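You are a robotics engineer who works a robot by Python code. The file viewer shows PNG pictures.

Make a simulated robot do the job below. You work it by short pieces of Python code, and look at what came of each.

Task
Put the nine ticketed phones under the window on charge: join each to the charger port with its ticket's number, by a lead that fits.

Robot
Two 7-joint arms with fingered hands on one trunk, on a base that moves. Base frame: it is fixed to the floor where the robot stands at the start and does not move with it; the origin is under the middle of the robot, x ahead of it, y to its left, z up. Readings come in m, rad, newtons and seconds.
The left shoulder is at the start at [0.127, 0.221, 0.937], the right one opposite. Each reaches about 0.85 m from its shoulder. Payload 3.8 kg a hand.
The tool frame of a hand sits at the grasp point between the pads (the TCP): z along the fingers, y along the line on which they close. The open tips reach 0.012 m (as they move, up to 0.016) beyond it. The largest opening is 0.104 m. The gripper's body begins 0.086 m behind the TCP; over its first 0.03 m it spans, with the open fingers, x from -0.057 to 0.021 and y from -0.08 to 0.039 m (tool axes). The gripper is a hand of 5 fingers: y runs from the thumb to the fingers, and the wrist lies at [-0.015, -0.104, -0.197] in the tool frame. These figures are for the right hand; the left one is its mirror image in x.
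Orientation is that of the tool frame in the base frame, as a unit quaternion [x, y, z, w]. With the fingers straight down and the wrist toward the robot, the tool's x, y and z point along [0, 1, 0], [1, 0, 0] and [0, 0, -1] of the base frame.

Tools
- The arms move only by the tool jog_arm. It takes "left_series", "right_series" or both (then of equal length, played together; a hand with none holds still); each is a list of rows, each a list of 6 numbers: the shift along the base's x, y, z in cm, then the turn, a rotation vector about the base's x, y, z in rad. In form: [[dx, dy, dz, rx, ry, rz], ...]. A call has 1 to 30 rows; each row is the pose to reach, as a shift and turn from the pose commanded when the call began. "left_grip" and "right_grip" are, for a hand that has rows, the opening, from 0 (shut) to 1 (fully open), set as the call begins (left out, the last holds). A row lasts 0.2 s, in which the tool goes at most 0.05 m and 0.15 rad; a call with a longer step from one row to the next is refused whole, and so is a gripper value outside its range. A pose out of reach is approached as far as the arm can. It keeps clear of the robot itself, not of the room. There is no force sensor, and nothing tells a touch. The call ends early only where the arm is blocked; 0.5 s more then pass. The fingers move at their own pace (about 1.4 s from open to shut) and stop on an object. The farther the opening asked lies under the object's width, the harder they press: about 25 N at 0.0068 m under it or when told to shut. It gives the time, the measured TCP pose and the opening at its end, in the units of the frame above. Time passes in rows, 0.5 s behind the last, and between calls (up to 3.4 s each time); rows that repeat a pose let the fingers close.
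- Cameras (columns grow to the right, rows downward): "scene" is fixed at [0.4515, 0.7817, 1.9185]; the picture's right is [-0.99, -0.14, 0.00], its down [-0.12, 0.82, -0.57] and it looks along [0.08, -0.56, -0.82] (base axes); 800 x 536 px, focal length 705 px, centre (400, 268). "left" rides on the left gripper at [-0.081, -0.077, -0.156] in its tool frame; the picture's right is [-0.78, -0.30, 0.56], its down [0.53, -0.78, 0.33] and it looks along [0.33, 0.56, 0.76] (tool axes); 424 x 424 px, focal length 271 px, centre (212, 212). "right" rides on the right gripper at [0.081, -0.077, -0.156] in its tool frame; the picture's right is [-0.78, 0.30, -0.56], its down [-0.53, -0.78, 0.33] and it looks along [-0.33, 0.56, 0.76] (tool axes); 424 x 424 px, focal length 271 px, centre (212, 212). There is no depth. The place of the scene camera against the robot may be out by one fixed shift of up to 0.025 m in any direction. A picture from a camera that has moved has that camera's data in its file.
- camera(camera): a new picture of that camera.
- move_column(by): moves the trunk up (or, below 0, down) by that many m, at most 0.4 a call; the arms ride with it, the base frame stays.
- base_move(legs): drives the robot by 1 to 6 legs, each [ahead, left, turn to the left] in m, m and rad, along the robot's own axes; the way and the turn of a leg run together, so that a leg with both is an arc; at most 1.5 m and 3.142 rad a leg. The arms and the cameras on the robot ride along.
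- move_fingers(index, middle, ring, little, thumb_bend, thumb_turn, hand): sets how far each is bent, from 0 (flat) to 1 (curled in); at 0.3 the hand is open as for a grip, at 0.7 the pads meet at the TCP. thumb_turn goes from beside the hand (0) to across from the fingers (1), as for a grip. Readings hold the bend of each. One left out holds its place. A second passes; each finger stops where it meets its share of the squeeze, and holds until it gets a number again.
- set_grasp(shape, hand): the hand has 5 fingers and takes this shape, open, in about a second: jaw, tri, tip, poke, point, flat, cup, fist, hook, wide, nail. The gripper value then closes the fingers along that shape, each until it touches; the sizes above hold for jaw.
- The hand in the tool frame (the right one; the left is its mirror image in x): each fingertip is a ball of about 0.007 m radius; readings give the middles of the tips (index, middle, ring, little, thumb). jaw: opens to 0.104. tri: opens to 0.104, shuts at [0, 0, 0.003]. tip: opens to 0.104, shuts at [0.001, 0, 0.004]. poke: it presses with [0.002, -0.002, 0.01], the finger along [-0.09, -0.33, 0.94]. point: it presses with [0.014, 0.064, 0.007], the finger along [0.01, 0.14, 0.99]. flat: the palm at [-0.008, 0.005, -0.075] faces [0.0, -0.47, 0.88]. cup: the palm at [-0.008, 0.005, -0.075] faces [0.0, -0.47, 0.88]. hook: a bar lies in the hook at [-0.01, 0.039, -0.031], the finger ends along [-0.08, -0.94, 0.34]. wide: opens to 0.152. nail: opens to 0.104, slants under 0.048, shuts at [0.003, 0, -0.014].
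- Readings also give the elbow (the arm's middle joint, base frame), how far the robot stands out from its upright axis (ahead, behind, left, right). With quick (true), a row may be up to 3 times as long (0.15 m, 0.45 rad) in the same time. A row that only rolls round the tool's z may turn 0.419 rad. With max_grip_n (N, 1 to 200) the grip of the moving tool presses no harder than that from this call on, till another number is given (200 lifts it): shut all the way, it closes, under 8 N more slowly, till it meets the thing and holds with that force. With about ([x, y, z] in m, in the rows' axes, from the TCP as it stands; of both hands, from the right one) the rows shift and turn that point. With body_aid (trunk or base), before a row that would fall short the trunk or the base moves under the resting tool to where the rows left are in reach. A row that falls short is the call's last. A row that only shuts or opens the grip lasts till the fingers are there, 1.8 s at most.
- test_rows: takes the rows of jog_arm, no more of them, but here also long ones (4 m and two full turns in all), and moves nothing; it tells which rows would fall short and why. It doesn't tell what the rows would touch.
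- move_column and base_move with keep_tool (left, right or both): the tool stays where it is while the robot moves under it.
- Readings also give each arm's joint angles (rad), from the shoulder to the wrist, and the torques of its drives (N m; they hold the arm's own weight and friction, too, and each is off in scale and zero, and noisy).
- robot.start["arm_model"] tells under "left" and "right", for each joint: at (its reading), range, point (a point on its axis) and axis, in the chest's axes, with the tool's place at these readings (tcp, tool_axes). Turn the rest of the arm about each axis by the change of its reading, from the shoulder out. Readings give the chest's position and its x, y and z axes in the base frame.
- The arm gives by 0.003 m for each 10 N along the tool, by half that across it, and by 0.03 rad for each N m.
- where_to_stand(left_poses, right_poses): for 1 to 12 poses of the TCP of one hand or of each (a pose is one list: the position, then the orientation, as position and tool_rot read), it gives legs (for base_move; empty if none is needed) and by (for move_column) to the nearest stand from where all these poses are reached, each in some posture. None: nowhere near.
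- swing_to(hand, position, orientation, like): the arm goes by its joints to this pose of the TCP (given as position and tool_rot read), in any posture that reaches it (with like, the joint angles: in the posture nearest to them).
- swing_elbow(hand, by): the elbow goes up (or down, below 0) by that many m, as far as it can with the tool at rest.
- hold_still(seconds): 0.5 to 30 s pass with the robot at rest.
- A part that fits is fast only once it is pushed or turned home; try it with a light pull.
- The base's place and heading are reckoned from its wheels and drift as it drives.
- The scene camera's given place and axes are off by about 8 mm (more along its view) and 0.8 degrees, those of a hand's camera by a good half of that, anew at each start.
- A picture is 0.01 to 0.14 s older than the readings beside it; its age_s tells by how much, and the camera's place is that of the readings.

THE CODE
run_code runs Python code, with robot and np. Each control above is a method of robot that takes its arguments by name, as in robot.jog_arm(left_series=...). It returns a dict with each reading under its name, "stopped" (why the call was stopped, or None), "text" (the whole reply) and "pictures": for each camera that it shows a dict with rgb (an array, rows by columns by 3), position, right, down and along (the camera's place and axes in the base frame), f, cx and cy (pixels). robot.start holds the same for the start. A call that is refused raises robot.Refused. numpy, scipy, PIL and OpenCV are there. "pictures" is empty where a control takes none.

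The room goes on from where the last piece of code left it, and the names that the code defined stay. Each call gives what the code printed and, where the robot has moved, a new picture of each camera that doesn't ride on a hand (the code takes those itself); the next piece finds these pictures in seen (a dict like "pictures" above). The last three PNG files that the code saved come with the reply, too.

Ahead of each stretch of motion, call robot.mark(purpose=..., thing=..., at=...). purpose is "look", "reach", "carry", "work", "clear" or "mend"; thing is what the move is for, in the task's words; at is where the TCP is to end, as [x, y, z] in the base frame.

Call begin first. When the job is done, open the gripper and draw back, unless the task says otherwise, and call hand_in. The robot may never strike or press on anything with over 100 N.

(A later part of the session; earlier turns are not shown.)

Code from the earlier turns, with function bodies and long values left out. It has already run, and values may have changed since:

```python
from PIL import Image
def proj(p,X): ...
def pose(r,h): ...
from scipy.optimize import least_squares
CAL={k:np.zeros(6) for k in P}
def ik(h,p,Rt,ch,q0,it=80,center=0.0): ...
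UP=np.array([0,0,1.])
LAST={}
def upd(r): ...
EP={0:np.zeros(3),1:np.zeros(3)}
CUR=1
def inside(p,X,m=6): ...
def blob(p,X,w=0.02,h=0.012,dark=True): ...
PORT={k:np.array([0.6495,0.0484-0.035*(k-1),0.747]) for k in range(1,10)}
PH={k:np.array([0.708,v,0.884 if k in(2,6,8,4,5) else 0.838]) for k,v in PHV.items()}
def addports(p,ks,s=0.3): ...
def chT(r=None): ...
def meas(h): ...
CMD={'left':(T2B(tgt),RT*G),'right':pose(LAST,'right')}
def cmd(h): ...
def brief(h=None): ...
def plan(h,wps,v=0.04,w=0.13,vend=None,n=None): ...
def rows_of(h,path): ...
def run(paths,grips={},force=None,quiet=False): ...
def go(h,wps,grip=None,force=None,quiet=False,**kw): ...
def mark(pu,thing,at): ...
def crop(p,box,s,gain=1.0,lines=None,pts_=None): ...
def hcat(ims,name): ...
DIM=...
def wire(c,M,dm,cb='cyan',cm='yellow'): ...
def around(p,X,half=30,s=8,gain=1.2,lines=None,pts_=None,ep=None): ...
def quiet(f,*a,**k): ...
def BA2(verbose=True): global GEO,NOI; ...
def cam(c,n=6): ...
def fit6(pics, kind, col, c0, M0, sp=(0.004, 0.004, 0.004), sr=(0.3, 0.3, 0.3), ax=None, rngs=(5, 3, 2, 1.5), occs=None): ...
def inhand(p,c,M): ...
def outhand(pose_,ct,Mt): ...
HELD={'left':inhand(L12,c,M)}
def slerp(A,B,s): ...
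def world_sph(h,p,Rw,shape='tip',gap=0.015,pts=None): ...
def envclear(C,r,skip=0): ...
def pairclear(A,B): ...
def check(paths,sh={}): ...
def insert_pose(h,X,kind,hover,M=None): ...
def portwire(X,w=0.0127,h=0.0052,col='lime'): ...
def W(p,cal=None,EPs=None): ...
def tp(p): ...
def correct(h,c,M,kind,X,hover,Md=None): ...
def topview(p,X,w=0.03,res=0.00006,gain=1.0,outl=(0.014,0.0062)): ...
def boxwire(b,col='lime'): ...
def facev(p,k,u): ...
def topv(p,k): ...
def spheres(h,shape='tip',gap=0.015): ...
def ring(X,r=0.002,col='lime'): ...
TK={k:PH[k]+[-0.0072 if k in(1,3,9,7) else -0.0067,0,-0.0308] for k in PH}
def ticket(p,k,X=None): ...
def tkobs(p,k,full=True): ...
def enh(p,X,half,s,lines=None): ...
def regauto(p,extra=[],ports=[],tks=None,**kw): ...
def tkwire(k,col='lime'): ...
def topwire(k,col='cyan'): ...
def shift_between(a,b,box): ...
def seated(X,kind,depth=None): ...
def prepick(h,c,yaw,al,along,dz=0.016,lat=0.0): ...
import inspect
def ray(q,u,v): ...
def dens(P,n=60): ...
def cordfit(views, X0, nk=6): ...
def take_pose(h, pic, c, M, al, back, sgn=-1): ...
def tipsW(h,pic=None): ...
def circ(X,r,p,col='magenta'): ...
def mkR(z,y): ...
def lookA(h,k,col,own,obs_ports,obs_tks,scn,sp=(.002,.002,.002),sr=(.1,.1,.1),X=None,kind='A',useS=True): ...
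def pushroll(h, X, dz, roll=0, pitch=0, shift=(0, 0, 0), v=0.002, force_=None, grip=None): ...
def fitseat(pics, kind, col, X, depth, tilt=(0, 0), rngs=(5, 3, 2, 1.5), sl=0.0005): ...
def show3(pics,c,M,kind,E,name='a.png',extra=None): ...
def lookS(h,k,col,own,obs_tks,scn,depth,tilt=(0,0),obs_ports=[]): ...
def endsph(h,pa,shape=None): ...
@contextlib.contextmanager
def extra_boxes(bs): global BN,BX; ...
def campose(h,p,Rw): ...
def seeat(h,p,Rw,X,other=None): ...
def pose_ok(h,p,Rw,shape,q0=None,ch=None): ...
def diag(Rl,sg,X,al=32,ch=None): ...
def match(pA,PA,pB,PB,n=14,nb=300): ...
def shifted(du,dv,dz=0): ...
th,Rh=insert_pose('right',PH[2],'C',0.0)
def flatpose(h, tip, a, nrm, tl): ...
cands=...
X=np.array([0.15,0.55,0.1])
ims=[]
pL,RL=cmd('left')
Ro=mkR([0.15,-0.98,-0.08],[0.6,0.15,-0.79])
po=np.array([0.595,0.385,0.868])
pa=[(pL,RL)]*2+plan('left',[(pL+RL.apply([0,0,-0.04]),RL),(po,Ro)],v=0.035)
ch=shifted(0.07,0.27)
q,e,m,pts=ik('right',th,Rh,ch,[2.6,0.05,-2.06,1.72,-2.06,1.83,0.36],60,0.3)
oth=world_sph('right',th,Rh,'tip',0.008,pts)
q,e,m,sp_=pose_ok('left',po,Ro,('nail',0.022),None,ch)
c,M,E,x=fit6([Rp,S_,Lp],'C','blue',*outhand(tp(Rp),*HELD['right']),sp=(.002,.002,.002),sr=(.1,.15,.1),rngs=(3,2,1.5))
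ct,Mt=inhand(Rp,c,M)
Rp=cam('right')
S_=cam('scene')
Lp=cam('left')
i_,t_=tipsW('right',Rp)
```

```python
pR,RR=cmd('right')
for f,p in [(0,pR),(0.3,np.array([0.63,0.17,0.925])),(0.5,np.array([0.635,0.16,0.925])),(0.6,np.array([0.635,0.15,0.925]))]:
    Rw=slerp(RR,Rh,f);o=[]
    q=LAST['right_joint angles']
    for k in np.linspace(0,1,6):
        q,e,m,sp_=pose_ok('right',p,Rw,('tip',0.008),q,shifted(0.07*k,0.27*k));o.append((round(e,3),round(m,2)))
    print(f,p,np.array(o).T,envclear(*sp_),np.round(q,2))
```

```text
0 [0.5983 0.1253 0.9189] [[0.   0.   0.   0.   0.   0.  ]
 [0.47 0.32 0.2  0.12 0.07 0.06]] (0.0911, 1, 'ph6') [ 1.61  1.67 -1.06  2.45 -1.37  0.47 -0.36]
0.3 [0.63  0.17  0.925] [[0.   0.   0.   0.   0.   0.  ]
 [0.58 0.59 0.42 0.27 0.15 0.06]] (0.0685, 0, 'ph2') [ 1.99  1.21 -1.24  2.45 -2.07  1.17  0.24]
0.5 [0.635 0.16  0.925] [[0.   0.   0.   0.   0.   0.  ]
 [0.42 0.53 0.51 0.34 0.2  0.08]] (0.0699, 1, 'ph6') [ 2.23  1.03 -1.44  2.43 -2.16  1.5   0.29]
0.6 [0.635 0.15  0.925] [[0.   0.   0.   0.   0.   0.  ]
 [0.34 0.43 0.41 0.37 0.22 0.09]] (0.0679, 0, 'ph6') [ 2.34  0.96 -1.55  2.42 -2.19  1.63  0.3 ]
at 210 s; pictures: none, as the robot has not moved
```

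```python
def new_epoch():
    global CUR
    n=max(EP)+1;EP[n]=EP[CUR].copy();CUR=n
    for h in('left','right'): CMD[h]=pose(LAST,h)
mark('carry','blue lead, phone plug to phone 2',th+UP*0.008)
old={h:cmd(h) for h in('left','right')}
r=upd(robot.base_move(legs=[[0.07,0.26,0.0]],keep_tool='both'));print(r['text'][:400]);new_epoch();brief()
print(LAST['robot x, y, heading'],chT()[0],[np.round(meas(h)[0]-old[h][0],4) for h in old])
Rp=cam('right');S_=cam('scene');Lp=cam('left')
hcat([crop(Lp,(0,0,424,424),2,1.2),crop(Rp,(0,0,424,424),2,1.2)],'b.png')
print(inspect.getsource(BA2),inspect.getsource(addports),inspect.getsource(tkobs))
```

```text
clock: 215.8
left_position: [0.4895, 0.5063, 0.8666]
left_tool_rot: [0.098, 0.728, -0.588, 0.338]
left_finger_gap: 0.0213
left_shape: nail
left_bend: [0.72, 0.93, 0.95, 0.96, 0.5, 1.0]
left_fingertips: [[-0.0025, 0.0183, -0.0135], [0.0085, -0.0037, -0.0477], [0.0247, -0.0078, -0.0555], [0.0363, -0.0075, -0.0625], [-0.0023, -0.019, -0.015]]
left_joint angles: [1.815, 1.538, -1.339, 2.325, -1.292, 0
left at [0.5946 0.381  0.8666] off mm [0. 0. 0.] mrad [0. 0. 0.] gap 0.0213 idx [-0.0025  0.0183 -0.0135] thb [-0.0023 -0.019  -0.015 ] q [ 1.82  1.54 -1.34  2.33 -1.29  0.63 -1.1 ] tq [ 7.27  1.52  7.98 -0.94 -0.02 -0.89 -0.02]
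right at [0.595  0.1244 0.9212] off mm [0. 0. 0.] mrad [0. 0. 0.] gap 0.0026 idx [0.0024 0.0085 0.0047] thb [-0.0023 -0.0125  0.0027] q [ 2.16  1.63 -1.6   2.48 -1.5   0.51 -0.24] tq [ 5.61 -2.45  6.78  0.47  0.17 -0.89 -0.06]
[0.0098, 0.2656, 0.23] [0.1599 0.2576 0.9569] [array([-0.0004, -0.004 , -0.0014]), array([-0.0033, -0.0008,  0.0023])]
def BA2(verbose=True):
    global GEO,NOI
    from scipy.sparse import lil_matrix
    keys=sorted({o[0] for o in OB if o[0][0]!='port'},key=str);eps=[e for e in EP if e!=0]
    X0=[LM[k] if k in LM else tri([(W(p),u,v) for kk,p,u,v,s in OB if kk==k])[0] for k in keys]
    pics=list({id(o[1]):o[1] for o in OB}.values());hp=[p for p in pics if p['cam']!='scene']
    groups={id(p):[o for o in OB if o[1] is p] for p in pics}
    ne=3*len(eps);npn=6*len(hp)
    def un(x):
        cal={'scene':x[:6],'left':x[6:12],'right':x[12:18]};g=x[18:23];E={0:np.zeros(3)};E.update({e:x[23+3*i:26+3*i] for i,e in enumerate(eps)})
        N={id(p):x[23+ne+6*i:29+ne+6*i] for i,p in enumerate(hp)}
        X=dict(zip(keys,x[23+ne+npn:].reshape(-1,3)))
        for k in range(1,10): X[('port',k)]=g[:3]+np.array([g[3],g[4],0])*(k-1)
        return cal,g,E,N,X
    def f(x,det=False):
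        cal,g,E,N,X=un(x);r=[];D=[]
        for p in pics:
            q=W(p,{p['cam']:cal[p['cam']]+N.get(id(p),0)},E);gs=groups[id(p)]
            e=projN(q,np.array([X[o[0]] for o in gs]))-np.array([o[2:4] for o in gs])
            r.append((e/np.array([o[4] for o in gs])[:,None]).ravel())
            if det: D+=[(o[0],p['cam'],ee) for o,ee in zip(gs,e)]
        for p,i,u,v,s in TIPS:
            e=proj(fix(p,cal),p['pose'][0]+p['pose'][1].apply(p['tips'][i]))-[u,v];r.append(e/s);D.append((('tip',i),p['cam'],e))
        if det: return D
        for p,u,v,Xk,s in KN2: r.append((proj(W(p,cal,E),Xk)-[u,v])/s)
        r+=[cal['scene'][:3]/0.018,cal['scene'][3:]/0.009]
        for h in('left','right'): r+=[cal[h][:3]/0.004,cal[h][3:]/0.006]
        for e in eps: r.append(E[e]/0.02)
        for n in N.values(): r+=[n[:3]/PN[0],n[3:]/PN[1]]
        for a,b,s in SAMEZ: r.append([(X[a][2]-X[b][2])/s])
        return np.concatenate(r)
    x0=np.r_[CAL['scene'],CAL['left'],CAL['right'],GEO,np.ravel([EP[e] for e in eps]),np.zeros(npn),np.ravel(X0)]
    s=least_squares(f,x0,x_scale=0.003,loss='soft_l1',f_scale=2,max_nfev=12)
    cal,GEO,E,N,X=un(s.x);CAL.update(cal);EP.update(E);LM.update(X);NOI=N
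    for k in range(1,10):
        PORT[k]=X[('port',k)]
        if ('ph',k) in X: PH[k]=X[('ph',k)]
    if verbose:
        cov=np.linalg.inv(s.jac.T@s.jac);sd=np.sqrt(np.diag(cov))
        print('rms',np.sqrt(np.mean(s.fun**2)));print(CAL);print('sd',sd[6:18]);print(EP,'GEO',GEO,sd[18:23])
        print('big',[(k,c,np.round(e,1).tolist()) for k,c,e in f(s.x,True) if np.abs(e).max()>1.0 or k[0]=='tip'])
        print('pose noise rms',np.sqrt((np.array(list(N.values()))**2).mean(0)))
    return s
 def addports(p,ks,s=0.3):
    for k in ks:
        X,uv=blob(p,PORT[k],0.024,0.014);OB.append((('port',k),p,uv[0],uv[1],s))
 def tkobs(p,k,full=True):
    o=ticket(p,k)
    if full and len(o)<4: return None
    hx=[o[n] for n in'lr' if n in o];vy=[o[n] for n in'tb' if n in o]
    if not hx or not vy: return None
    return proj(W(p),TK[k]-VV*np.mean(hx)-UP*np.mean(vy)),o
at 216 s; pictures: scene, b.png
```

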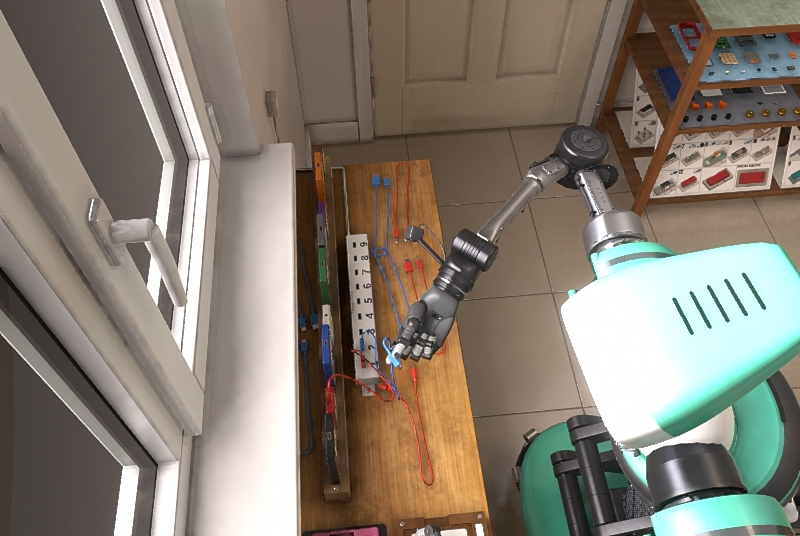

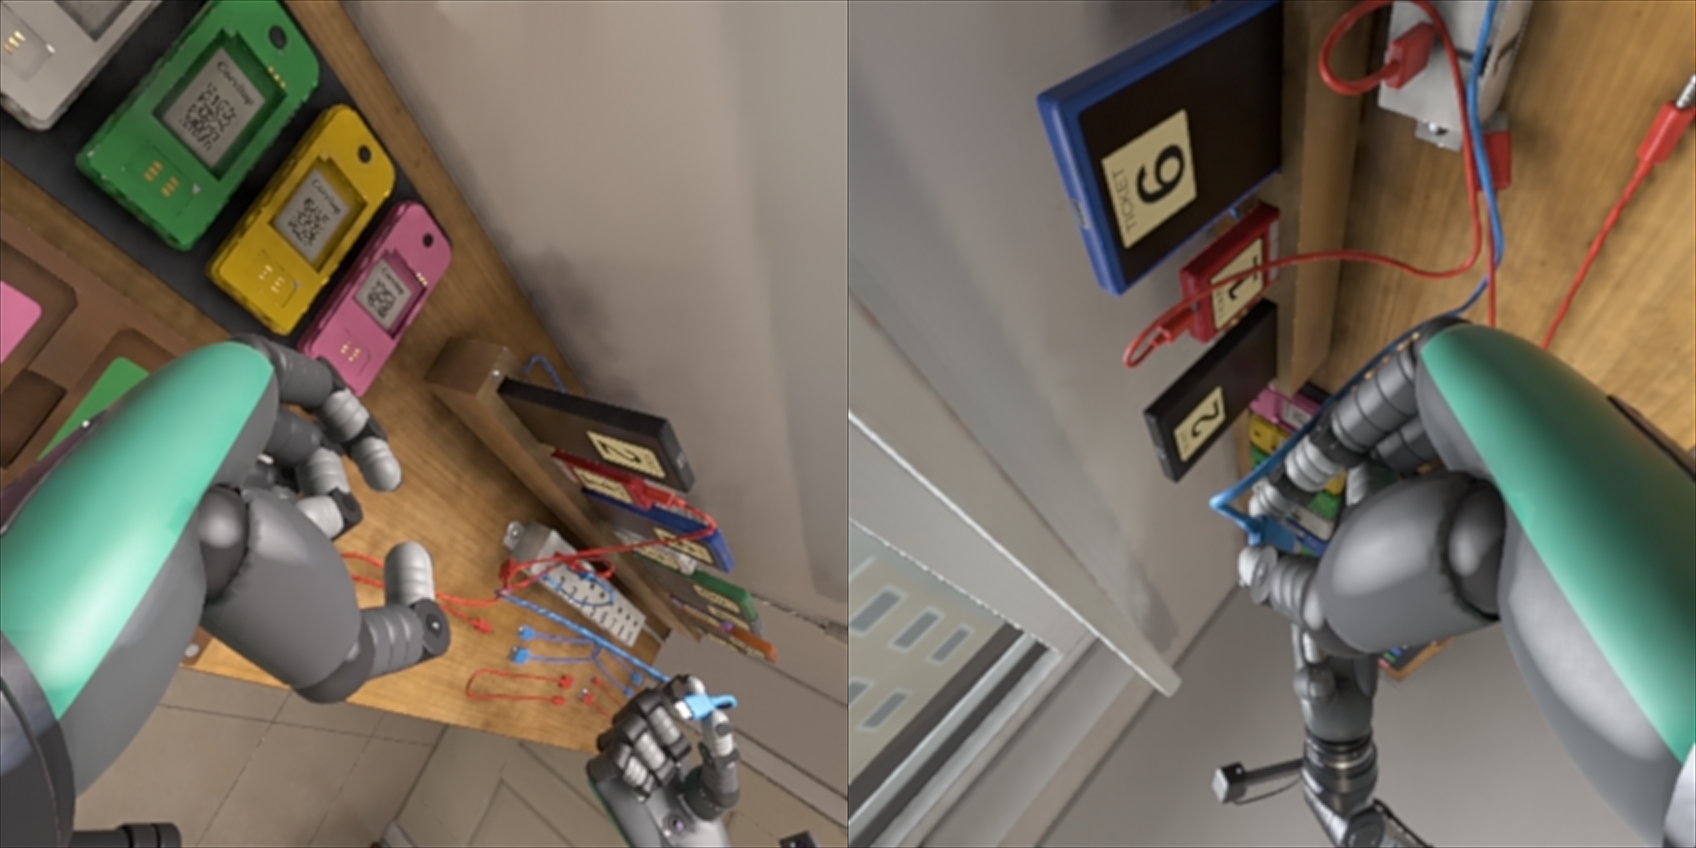

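```python
def fit_epoch(picspec,it=2):
    # picspec: [(pic, ticket list, port list)]
    for _ in range(it):
        obs=[]
        for p,tks,ports in picspec:
            p.pop('adj',None)
            for k in tks:
                if inside(p,TK[k],10):
                    t_=tkobs(p,k)
                    if t_: obs.append((p,TK[k],t_[0],('tk',k)))
            for k in ports: obs.append((p,PORT[k],blob(p,PORT[k],0.024,0.014)[1],('port',k)))
        e0=EP[CUR].copy()
        def f(x):
            E=dict(EP);E[CUR]=e0+x-1;return np.r_[np.concatenate([proj(W(p,CAL,E),X)-uv for p,X,uv,n in obs])/0.5,(x-1)/[0.01,0.01,0.01]]
        s=least_squares(f,np.ones(3),diff_step=1e-6,loss='soft_l1');EP[CUR]=e0+s.x-1
    print('EP',EP[CUR],[(o[0]['cam'],o[3],np.round(r*0.5,1).tolist()) for o,r in zip(obs,s.fun[:-3].reshape(-1,2))])
fit_epoch([(Rp,[6,2,1],[]),(Lp,[2],[])])
hcat([around(Rp,TK[6],45,7,1.4,tkwire(6)+topwire(6)),around(Rp,TK[2],35,9,1.4,tkwire(2)+topwire(2)),around(Lp,TK[2],35,9,1.4,tkwire(2)+topwire(2)+portwire(PH[2],.0095,.0035))],'a.png')
c,M,E,x=fit6([Rp,S_,Lp],'C','blue',*outhand(tp(Rp),*HELD['right']),sp=(.003,.003,.003),sr=(.2,.25,.25),rngs=(5,3,2,1.5));ct,Mt=inhand(Rp,c,M);print(ct,Mt)
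hcat([around(p,c,hf,s,1.5,wire(c,M,DIM['C']),None,e) for p,hf,s,e in [(Rp,35,9,E[0]),(S_,22,14,E[1]),(Lp,22,14,E[2])]],'b.png')
```

```text
EP [0.0006 0.0037 0.0024] [('right', ('tk', 6), [0.0, -0.1]), ('right', ('tk', 2), [-0.1, 0.0]), ('right', ('tk', 1), [-0.0, 0.1])]
[-0.0052 -0.0009  0.0063] [[-0.9188  0.1576 -0.3619]
 [ 0.1422  0.9874  0.0689]
 [ 0.3682  0.0119 -0.9297]]
at 216 s; pictures: a.png, b.png
```

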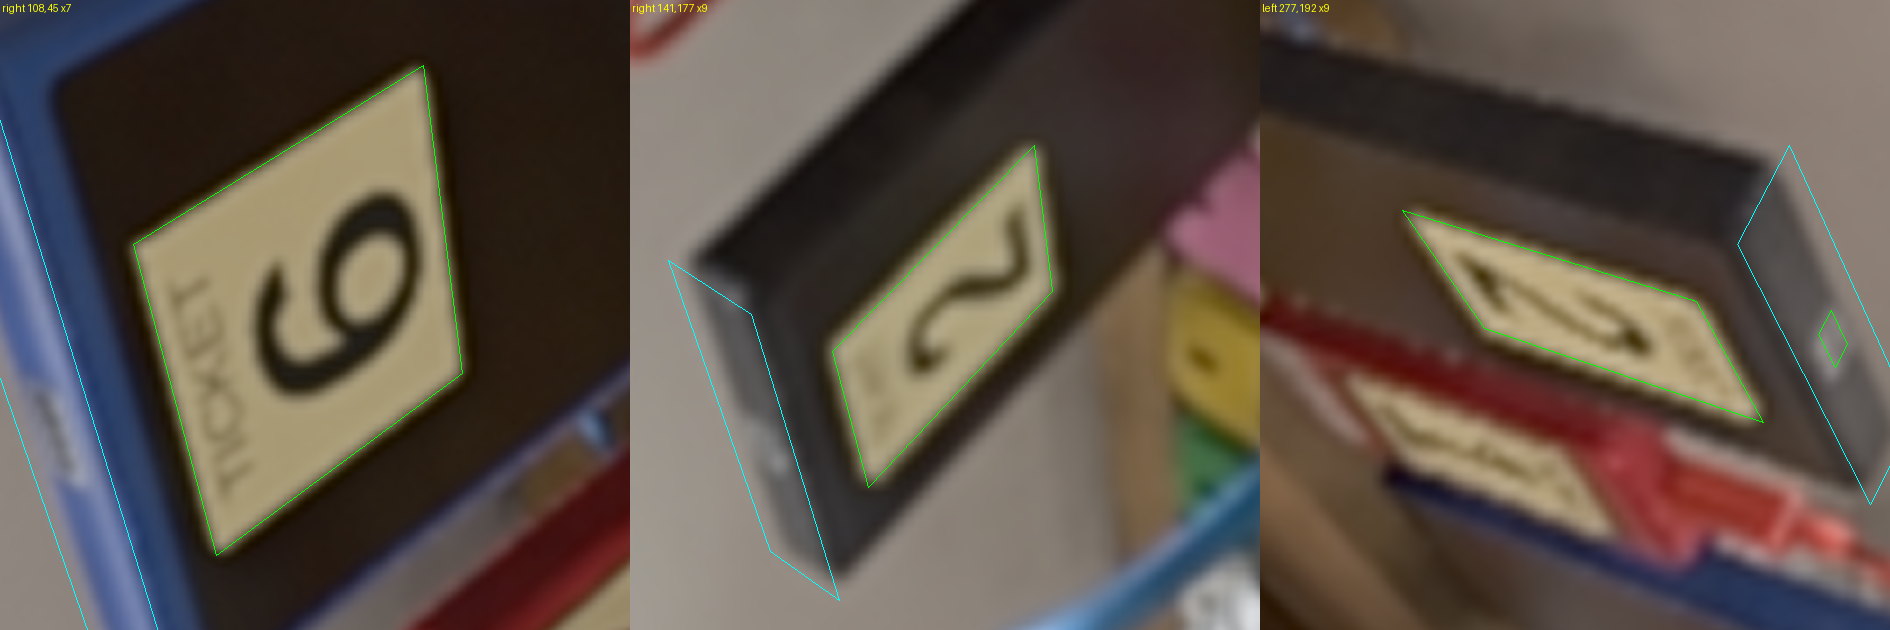

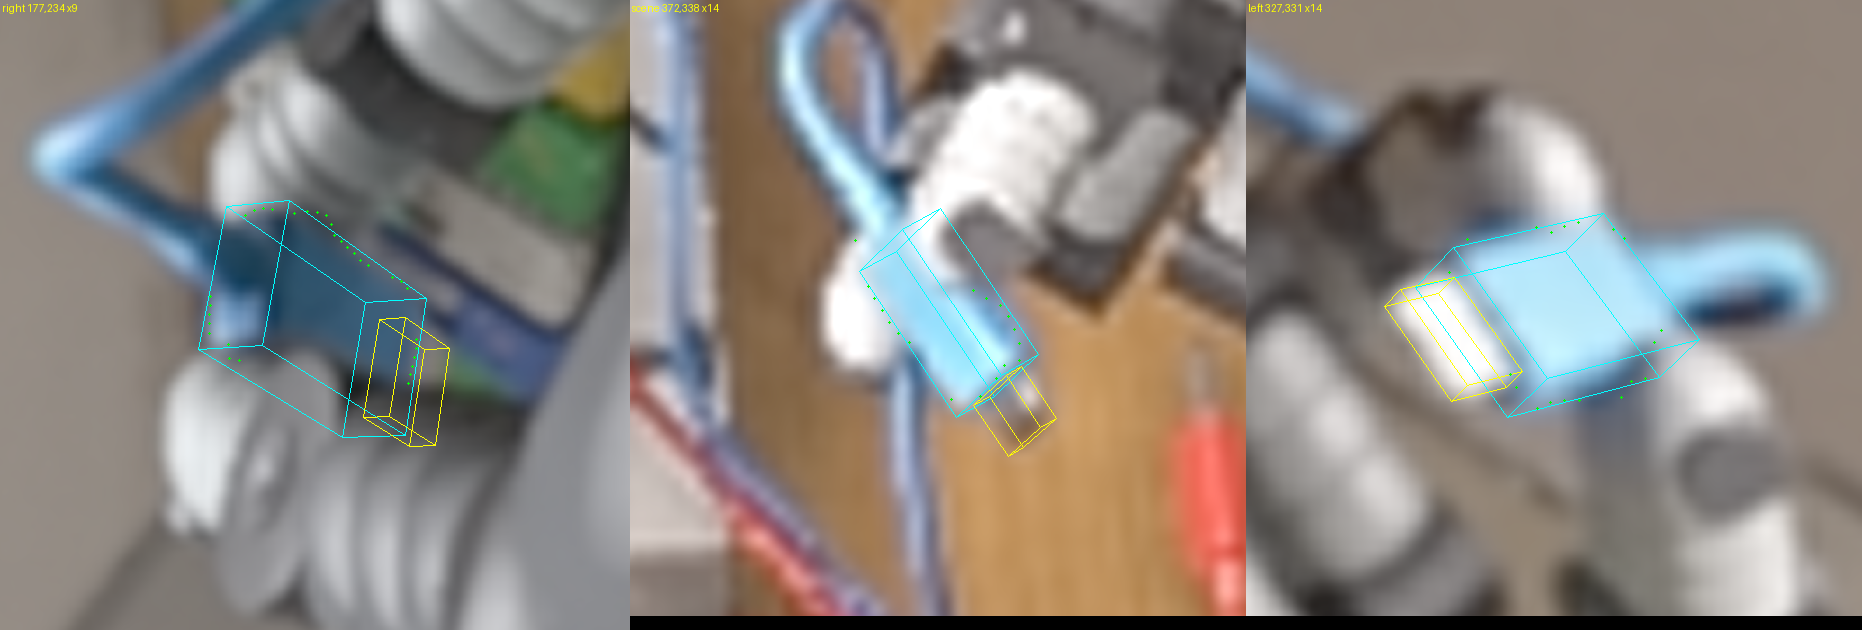

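```python
HELD['right']=inhand(Rp,c,M)
th,Rh=insert_pose('right',PH[2],'C',0.008);pR,RR=cmd('right');print(th,Rh.as_matrix())
wp=[(np.array([0.645,0.195,0.925]),slerp(RR,Rh,0.6)),(th+[-0.015,-0.004,0.01],slerp(RR,Rh,0.97)),(th,Rh)]
pa=plan('right',wp,v=0.02,w=0.11,vend=0.007);check({'right':pa})
print(robot.test_rows(right_series=rows_of('right',pa))['text'][:100])
```

```text
[0.7014 0.2343 0.9164] [[ 0.3619 -0.0689  0.9297]
 [-0.1576 -0.9874 -0.0119]
 [ 0.9188 -0.1422 -0.3682]]
right n 17 err 0.0000 margin 0.00 |j6| 0.56 body ((0.0249, 7, 'ph2'), 16) fingers ((0.0222, 0, 'ph2'), 16) q [ 2.62  0.07 -2.    1.73 -1.95  1.86  0.48]
between (0.0521, 16)
every row is in reach
right fingertips at the last pose, as now bent (base frame): [[0.637, 0.378, 0
at 216 s; pictures: scene
```

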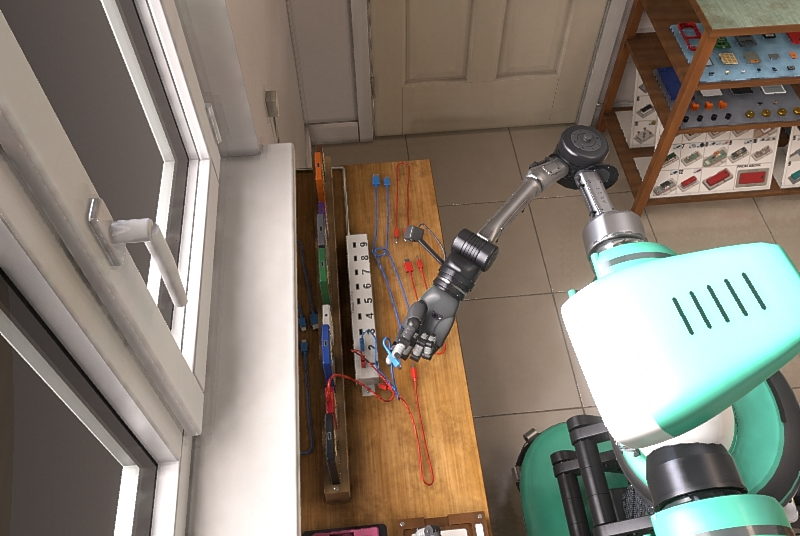

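```python
wp=[(np.array([0.655,0.205,0.925]),slerp(RR,Rh,0.45)),(th+[-0.012,-0.003,0.01],slerp(RR,Rh,0.9)),(th,Rh)]
pa=plan('right',wp,v=0.02,w=0.11,vend=0.007);check({'right':pa})
mark('carry','blue lead, phone plug to phone 2',th)
run({'right':pa})
Rp=cam('right');S_=cam('scene');Lp=cam('left')
c,M=outhand(tp(Rp),*HELD['right'])
hcat([crop(Lp,(0,0,424,424),2,1.2),crop(Rp,(0,0,424,424),2,1.2)],'b.png')
ex=topwire(2)+portwire(PH[2],.0095,.0035)
hcat([around(p,c+M[:,0]*0.01,hf,s,1.5,wire(c,M,DIM['C'])+ex) for p,hf,s in [(Rp,35,9),(S_,22,14),(Lp,26,12)]],'a.png')
```

```text
right n 16 err 0.0000 margin 0.04 |j6| 0.56 body ((0.0249, 7, 'ph2'), 15) fingers ((0.0222, 0, 'ph2'), 15) q [ 2.6   0.08 -1.99  1.73 -1.96  1.87  0.47]
between (0.0521, 15)
right at [0.701  0.2345 0.9154] off mm [-0.4  0.2 -1. ] mrad [ 2. -2.  2.] gap 0.0026 idx [0.0024 0.0085 0.0047] thb [-0.0023 -0.0125  0.0027] q [ 2.53  0.11 -1.93  1.74 -2.03  1.93  0.45] tq [12.75  1.5   6.15 -2.29 -0.72  0.54 -0.02]
at 220 s; pictures: scene, b.png, a.png
```

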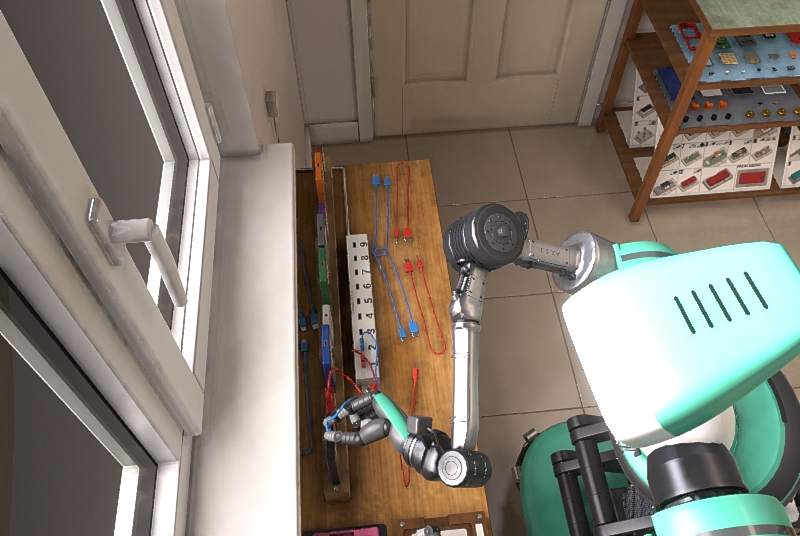

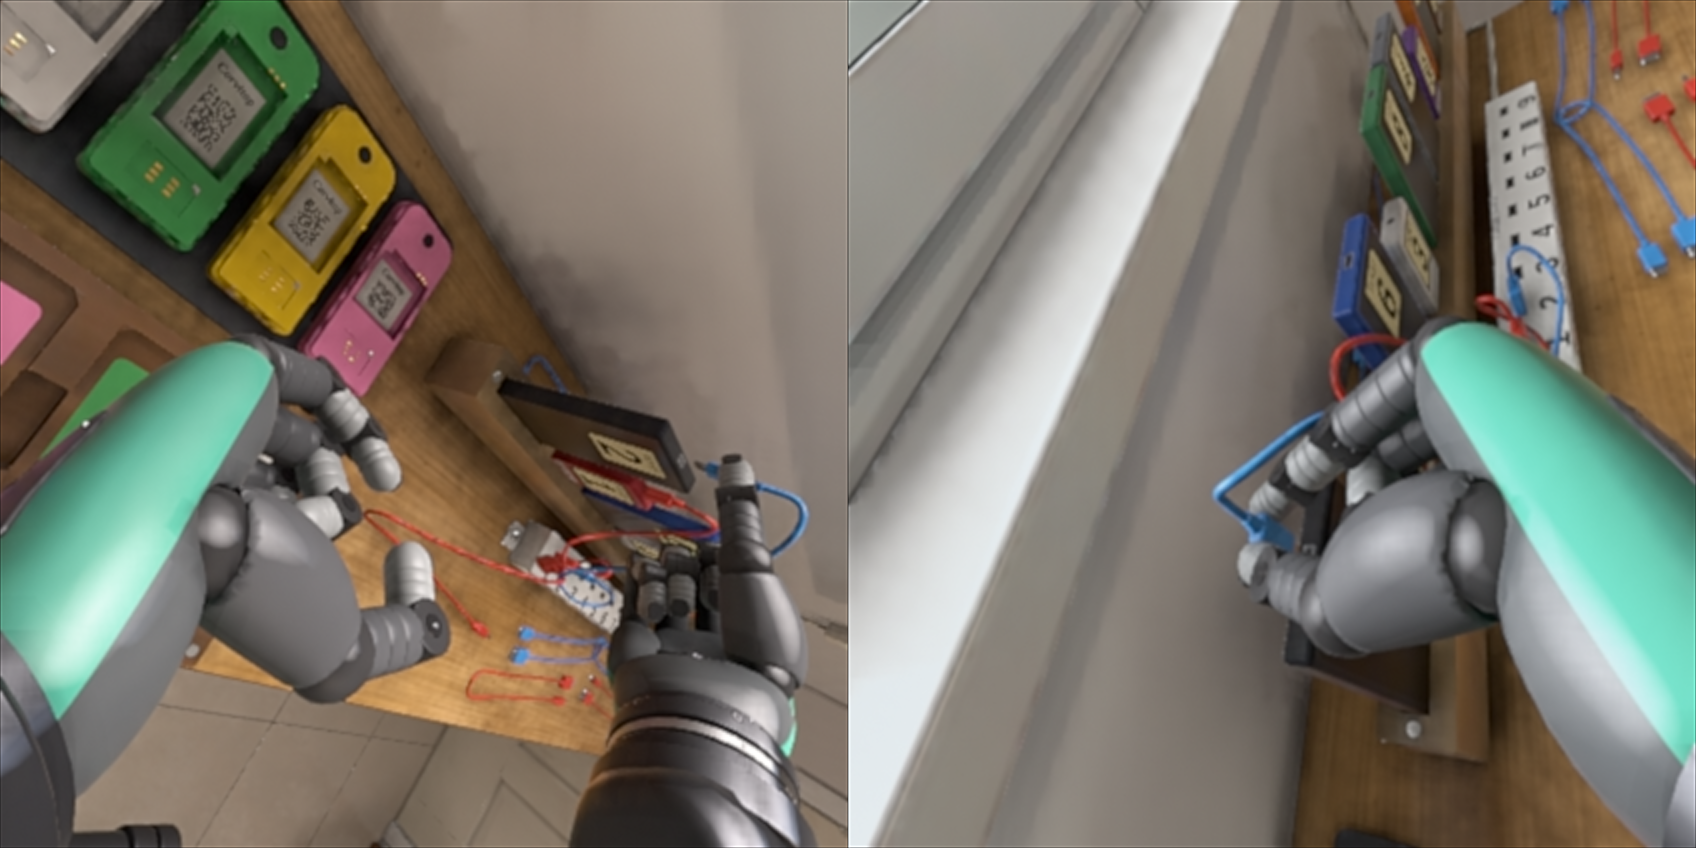

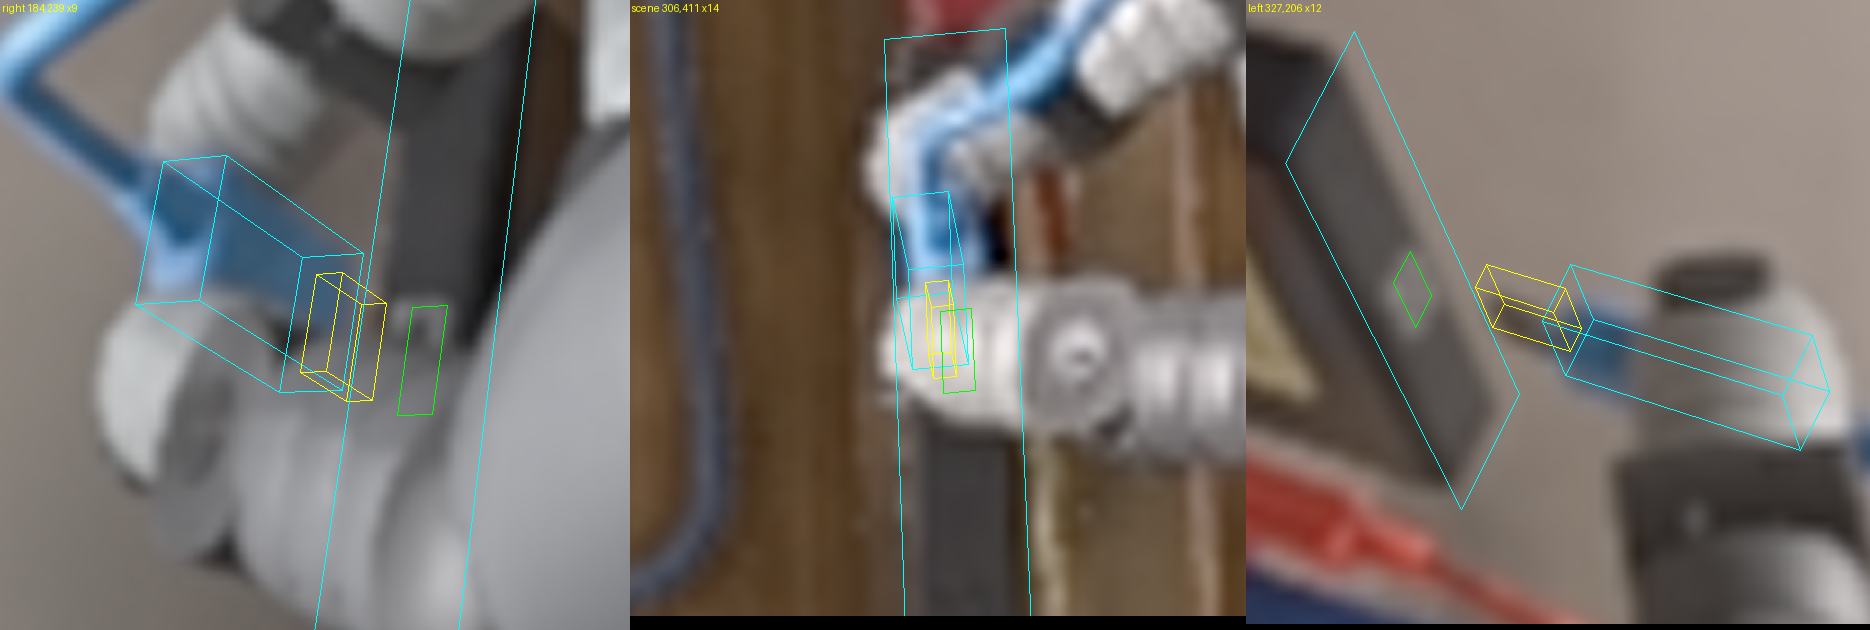

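```python
Rp=cam('right',12);Lp=cam('left',12);S_=cam('scene',8)
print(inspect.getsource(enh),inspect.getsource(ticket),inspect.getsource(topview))
regauto(Rp,ports=[5,6,7,8,9],tks=[6,8]);regauto(Lp,tks=[2])
X=PH[2]+UP*0.004
hcat([around(Rp,X,20,20,1.9,portwire(PH[2],.0095,.0035)+portwire(PH[2],.012,.006)),around(Lp,X+UP*0.004,20,20,1.9,portwire(PH[2],.0095,.0035)+portwire(PH[2],.012,.006))],'a.png')
hcat([around(Rp,X,20,20,1.9),around(Lp,X+UP*0.004,20,20,1.9)],'b.png')
```

```text
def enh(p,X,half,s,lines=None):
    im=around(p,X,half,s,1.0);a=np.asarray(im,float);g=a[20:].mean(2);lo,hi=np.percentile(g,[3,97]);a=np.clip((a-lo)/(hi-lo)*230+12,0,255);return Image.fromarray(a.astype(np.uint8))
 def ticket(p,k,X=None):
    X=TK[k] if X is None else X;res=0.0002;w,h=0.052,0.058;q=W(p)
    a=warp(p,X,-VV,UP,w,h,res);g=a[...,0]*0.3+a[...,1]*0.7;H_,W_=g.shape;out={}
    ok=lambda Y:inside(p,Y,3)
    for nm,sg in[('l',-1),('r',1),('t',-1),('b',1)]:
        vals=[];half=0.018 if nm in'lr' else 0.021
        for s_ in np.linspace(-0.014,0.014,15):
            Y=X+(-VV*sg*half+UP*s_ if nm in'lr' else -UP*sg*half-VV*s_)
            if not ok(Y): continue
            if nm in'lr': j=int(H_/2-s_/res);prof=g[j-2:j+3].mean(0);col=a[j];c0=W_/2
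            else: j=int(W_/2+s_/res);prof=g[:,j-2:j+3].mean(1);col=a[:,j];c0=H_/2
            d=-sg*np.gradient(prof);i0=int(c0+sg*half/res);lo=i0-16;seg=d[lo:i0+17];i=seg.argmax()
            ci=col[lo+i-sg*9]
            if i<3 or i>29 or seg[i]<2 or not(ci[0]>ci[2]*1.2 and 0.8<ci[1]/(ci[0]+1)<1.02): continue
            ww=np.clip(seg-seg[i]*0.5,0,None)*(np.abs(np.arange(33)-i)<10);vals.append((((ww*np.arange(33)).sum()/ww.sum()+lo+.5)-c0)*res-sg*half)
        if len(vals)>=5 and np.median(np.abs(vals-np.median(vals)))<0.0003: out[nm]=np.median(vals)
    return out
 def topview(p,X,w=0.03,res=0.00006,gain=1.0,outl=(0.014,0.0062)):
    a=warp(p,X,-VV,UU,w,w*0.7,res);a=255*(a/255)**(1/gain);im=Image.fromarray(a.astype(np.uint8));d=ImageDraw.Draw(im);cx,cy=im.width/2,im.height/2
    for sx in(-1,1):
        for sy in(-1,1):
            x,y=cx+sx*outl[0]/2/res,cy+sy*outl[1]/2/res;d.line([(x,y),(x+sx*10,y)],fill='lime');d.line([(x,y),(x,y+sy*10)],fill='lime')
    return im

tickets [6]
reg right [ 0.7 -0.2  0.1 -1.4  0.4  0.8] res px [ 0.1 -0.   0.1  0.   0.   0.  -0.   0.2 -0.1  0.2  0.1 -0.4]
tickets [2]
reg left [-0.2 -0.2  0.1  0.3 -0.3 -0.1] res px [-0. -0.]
at 222 s; pictures: a.png, b.png
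```

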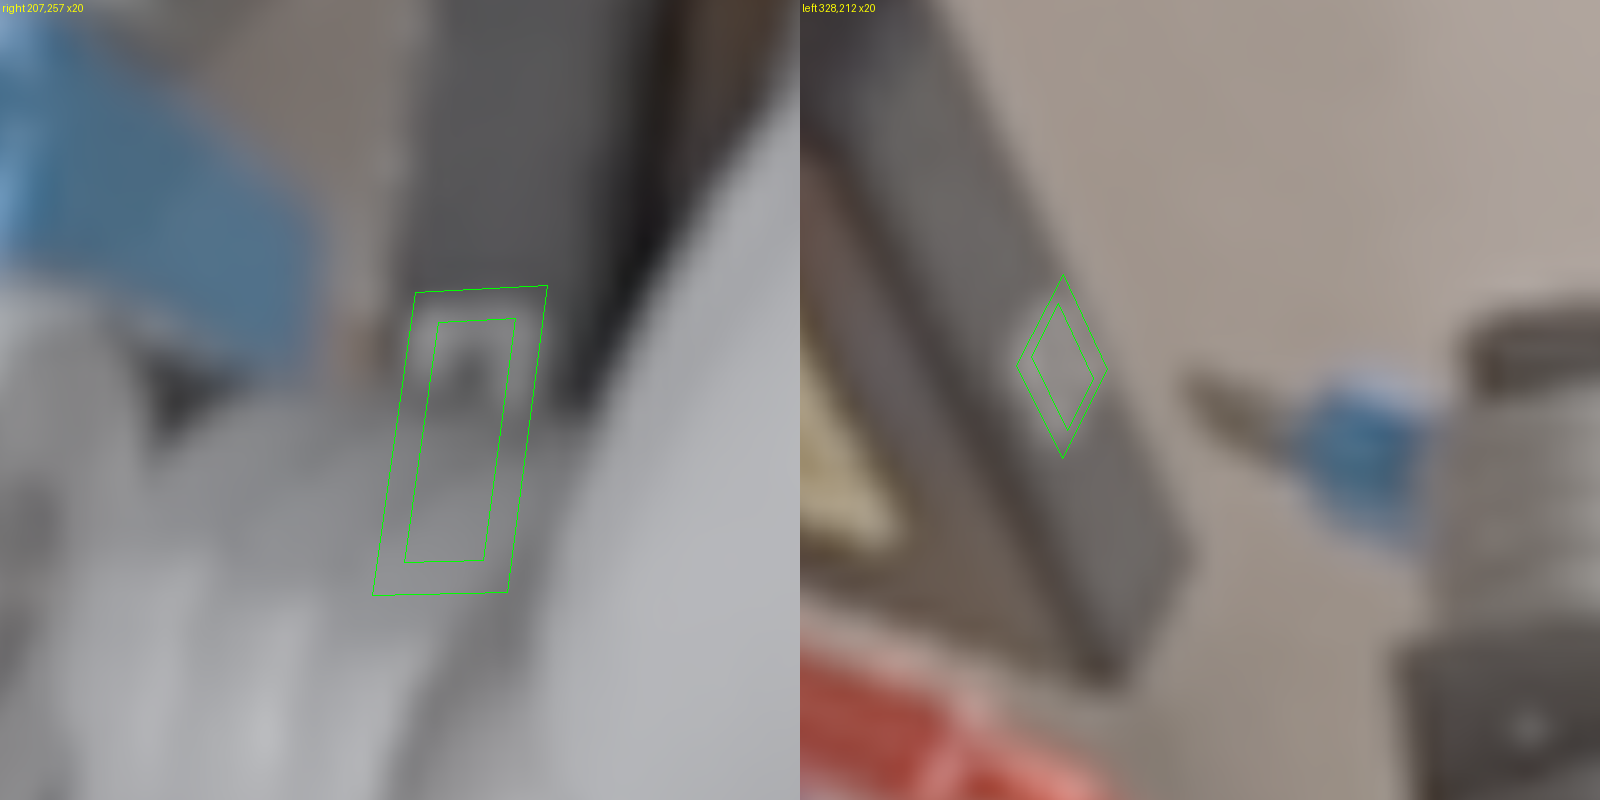

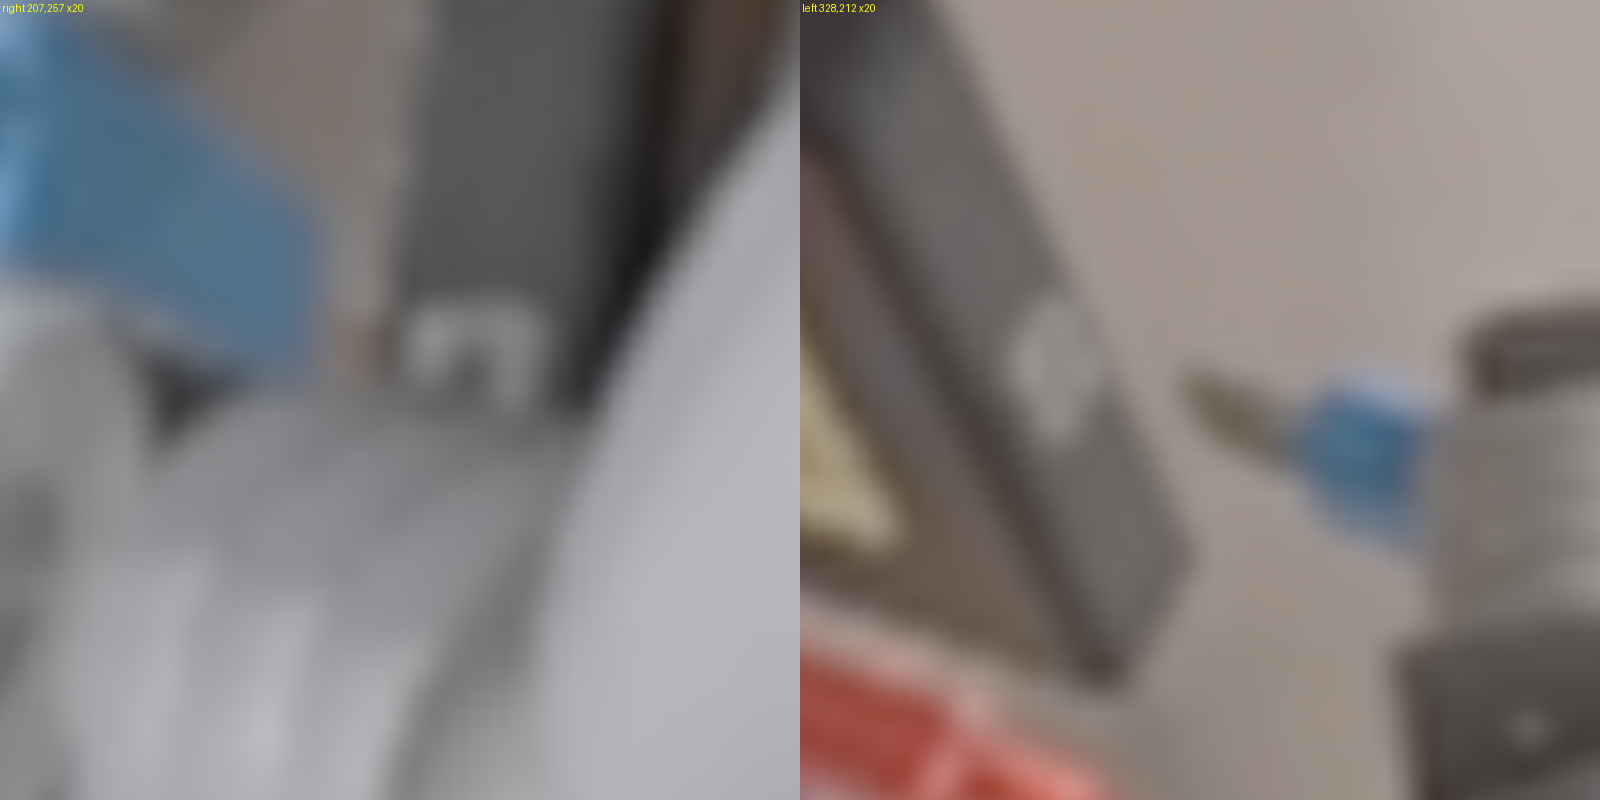

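```python
def lookP(h,k,kind,col,own,obs,sp=(.002,.002,.002),sr=(.05,.05,.04),useS=True,n=10):
    o='left' if h=='right' else 'right';P=cam(h,n);O=cam(o,n);S_=cam('scene');X=PH[k]
    quiet(regauto,P,ports=own[0],tks=own[1]);quiet(regauto,O,ports=obs[0],tks=obs[1]);pics=[O,P]+([S_] if useS else [])
    c,M,E,x=fit6(pics,kind,col,*outhand(tp(P),*HELD[h]),sp=sp,sr=sr,rngs=(3,2,1.5));dm=DIM[kind];ct,Mt=inhand(P,c,M)
    print('in hand',ct,'alpha %.1f'%np.degrees(np.arcsin(Mt[2,0])),'axis',M[:,0],'n',M[:,2],'tip mm',np.round(1e3*(c+M[:,0]*(dm['L']/2+dm['ml'])-X),1),'n edge',[len(e) for e in E])
    ex=portwire(X,.0112,.006) if kind=='C' else ring(X)
    Xc=c+M[:,0]*0.008;V=[(O,20,15,E[0]),(P,25,12,E[1]),(S_,12,25,E[2] if useS else None)]
    top=[around(p,Xc,hf,s,1.6,wire(c,M,dm)+ex,None,e) for p,hf,s,e in V];bot=[around(p,Xc,hf,s,1.7) for p,hf,s,e in V]
    im=Image.new('RGB',(sum(i.width for i in top),2*top[0].height));x0=0
    for a,b in zip(top,bot): im.paste(a,(x0,0));im.paste(b,(x0,top[0].height));x0+=a.width
    im.save('a.png');return c,M,P,O,S_
c,M,Rp,Lp,S_=lookP('right',2,'C','blue',([5,6,7,8,9],[6]),([],[2]))
```

```text
in hand [-0.0043 -0.0015  0.005 ] alpha 22.7 axis [ 0.0225  0.0695 -0.9973] n [-0.9987 -0.0443 -0.0257] tip mm [0.  3.6 8.1] n edge [13, 36, 7]
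at 222 s; pictures: a.png
```

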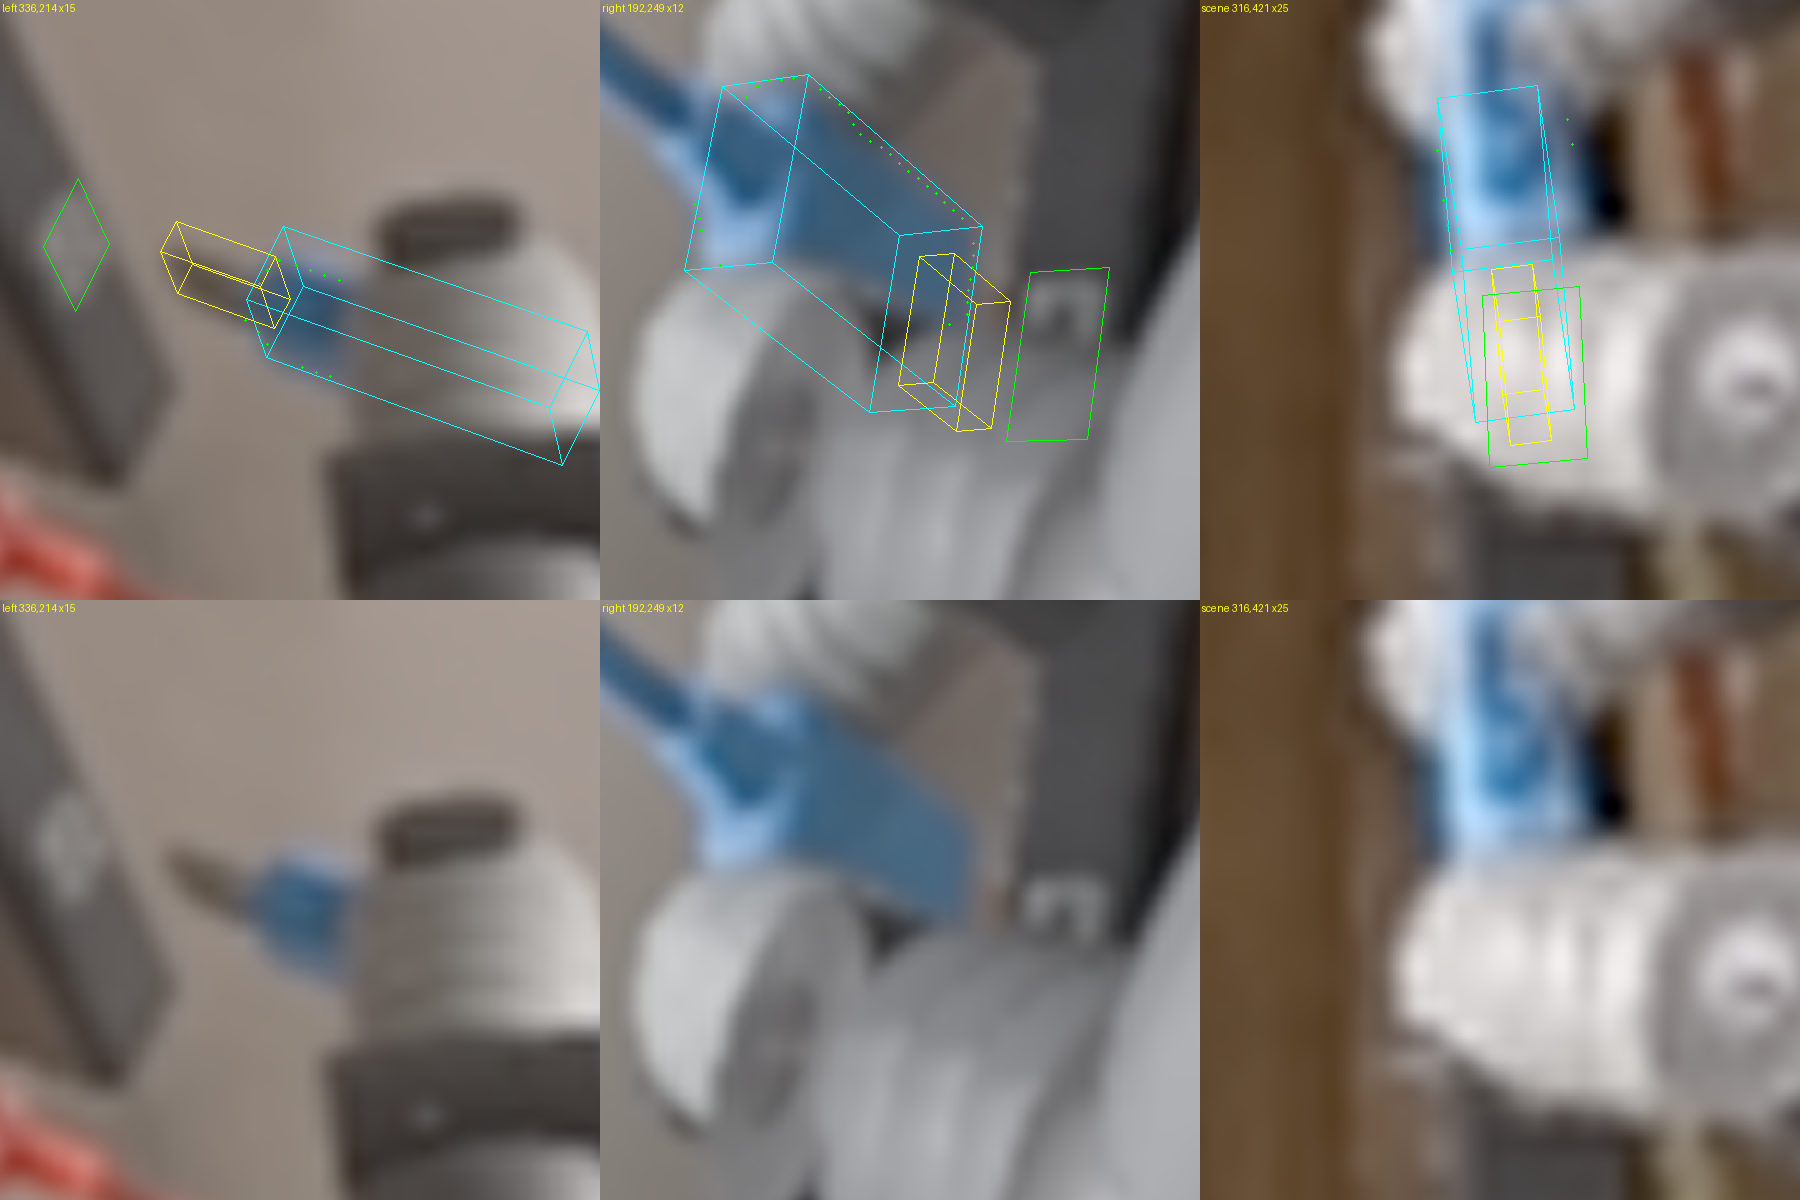

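```python
HELD['right']=inhand(Rp,c,M)
t,Rt=correct('right',c+[-0.0003,-0.0004,0],M,'C',PH[2],0.0022)
mark('work','blue lead, phone plug into phone 2',t-UP*0.009)
go('right',[(t,Rt)],v=0.003,w=0.05)
tq0=np.array(LAST['right_joint torques'])
c,M,Rp,Lp,S_=lookP('right',2,'C','blue',([5,6,7,8,9],[6]),([],[2]))
```

```text
right at [0.7031 0.2321 0.9097] off mm [ 0.9 -0.8 -1.1] mrad [-3.  0.  1.] gap 0.0026 idx [0.0024 0.0085 0.0047] thb [-0.0023 -0.0125  0.0027] q [ 2.56  0.05 -1.98  1.68 -1.98  1.95  0.42] tq [12.07  0.93  5.32 -2.86 -0.75  0.59 -0.01]
Traceback (most recent call last):
  File "code81", line 10, in regauto
    print('tickets',used);reg(p,obs,**kw)
                          ~~~^^^^^^^^^^^^
  File "code62", line 20, in reg
    s=least_squares(f,np.ones(6),diff_step=1e-6,loss='soft_l1');p['adj']=s.x-1;print('reg',p['cam'],np.round(p['adj']*1e3,1),'res px',np.round(s.fun[:-6]*0.3,1))
  File "code62", line 19, in f
    q=W(p,{p['cam']:CAL[p['cam']]+(x-1)});return np.r_[((projN(q,np.array([o[0] for o in obs]))-np.array([o[1] for o in obs]))/0.3).ravel(),(x[:3]-1)/sp,(x[3:]-1)/sr]
                                                         ~~~~~^^^^^^^^^^^^^^^^^^^^^^^^^^^^^^^^^
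  File "code18", line 10, in projN
    d=X-q['position'];z=d@q['along'];return np.c_[q['cx']+q['f']*(d@q['right'])/z,q['cy']+q['f']*(d@q['down'])/z]
      ~^~~~~~~~~~~~~~
ValueError: operands could not be broadcast together with shapes (0,) (3,)
at 224 s; pictures: scene
```

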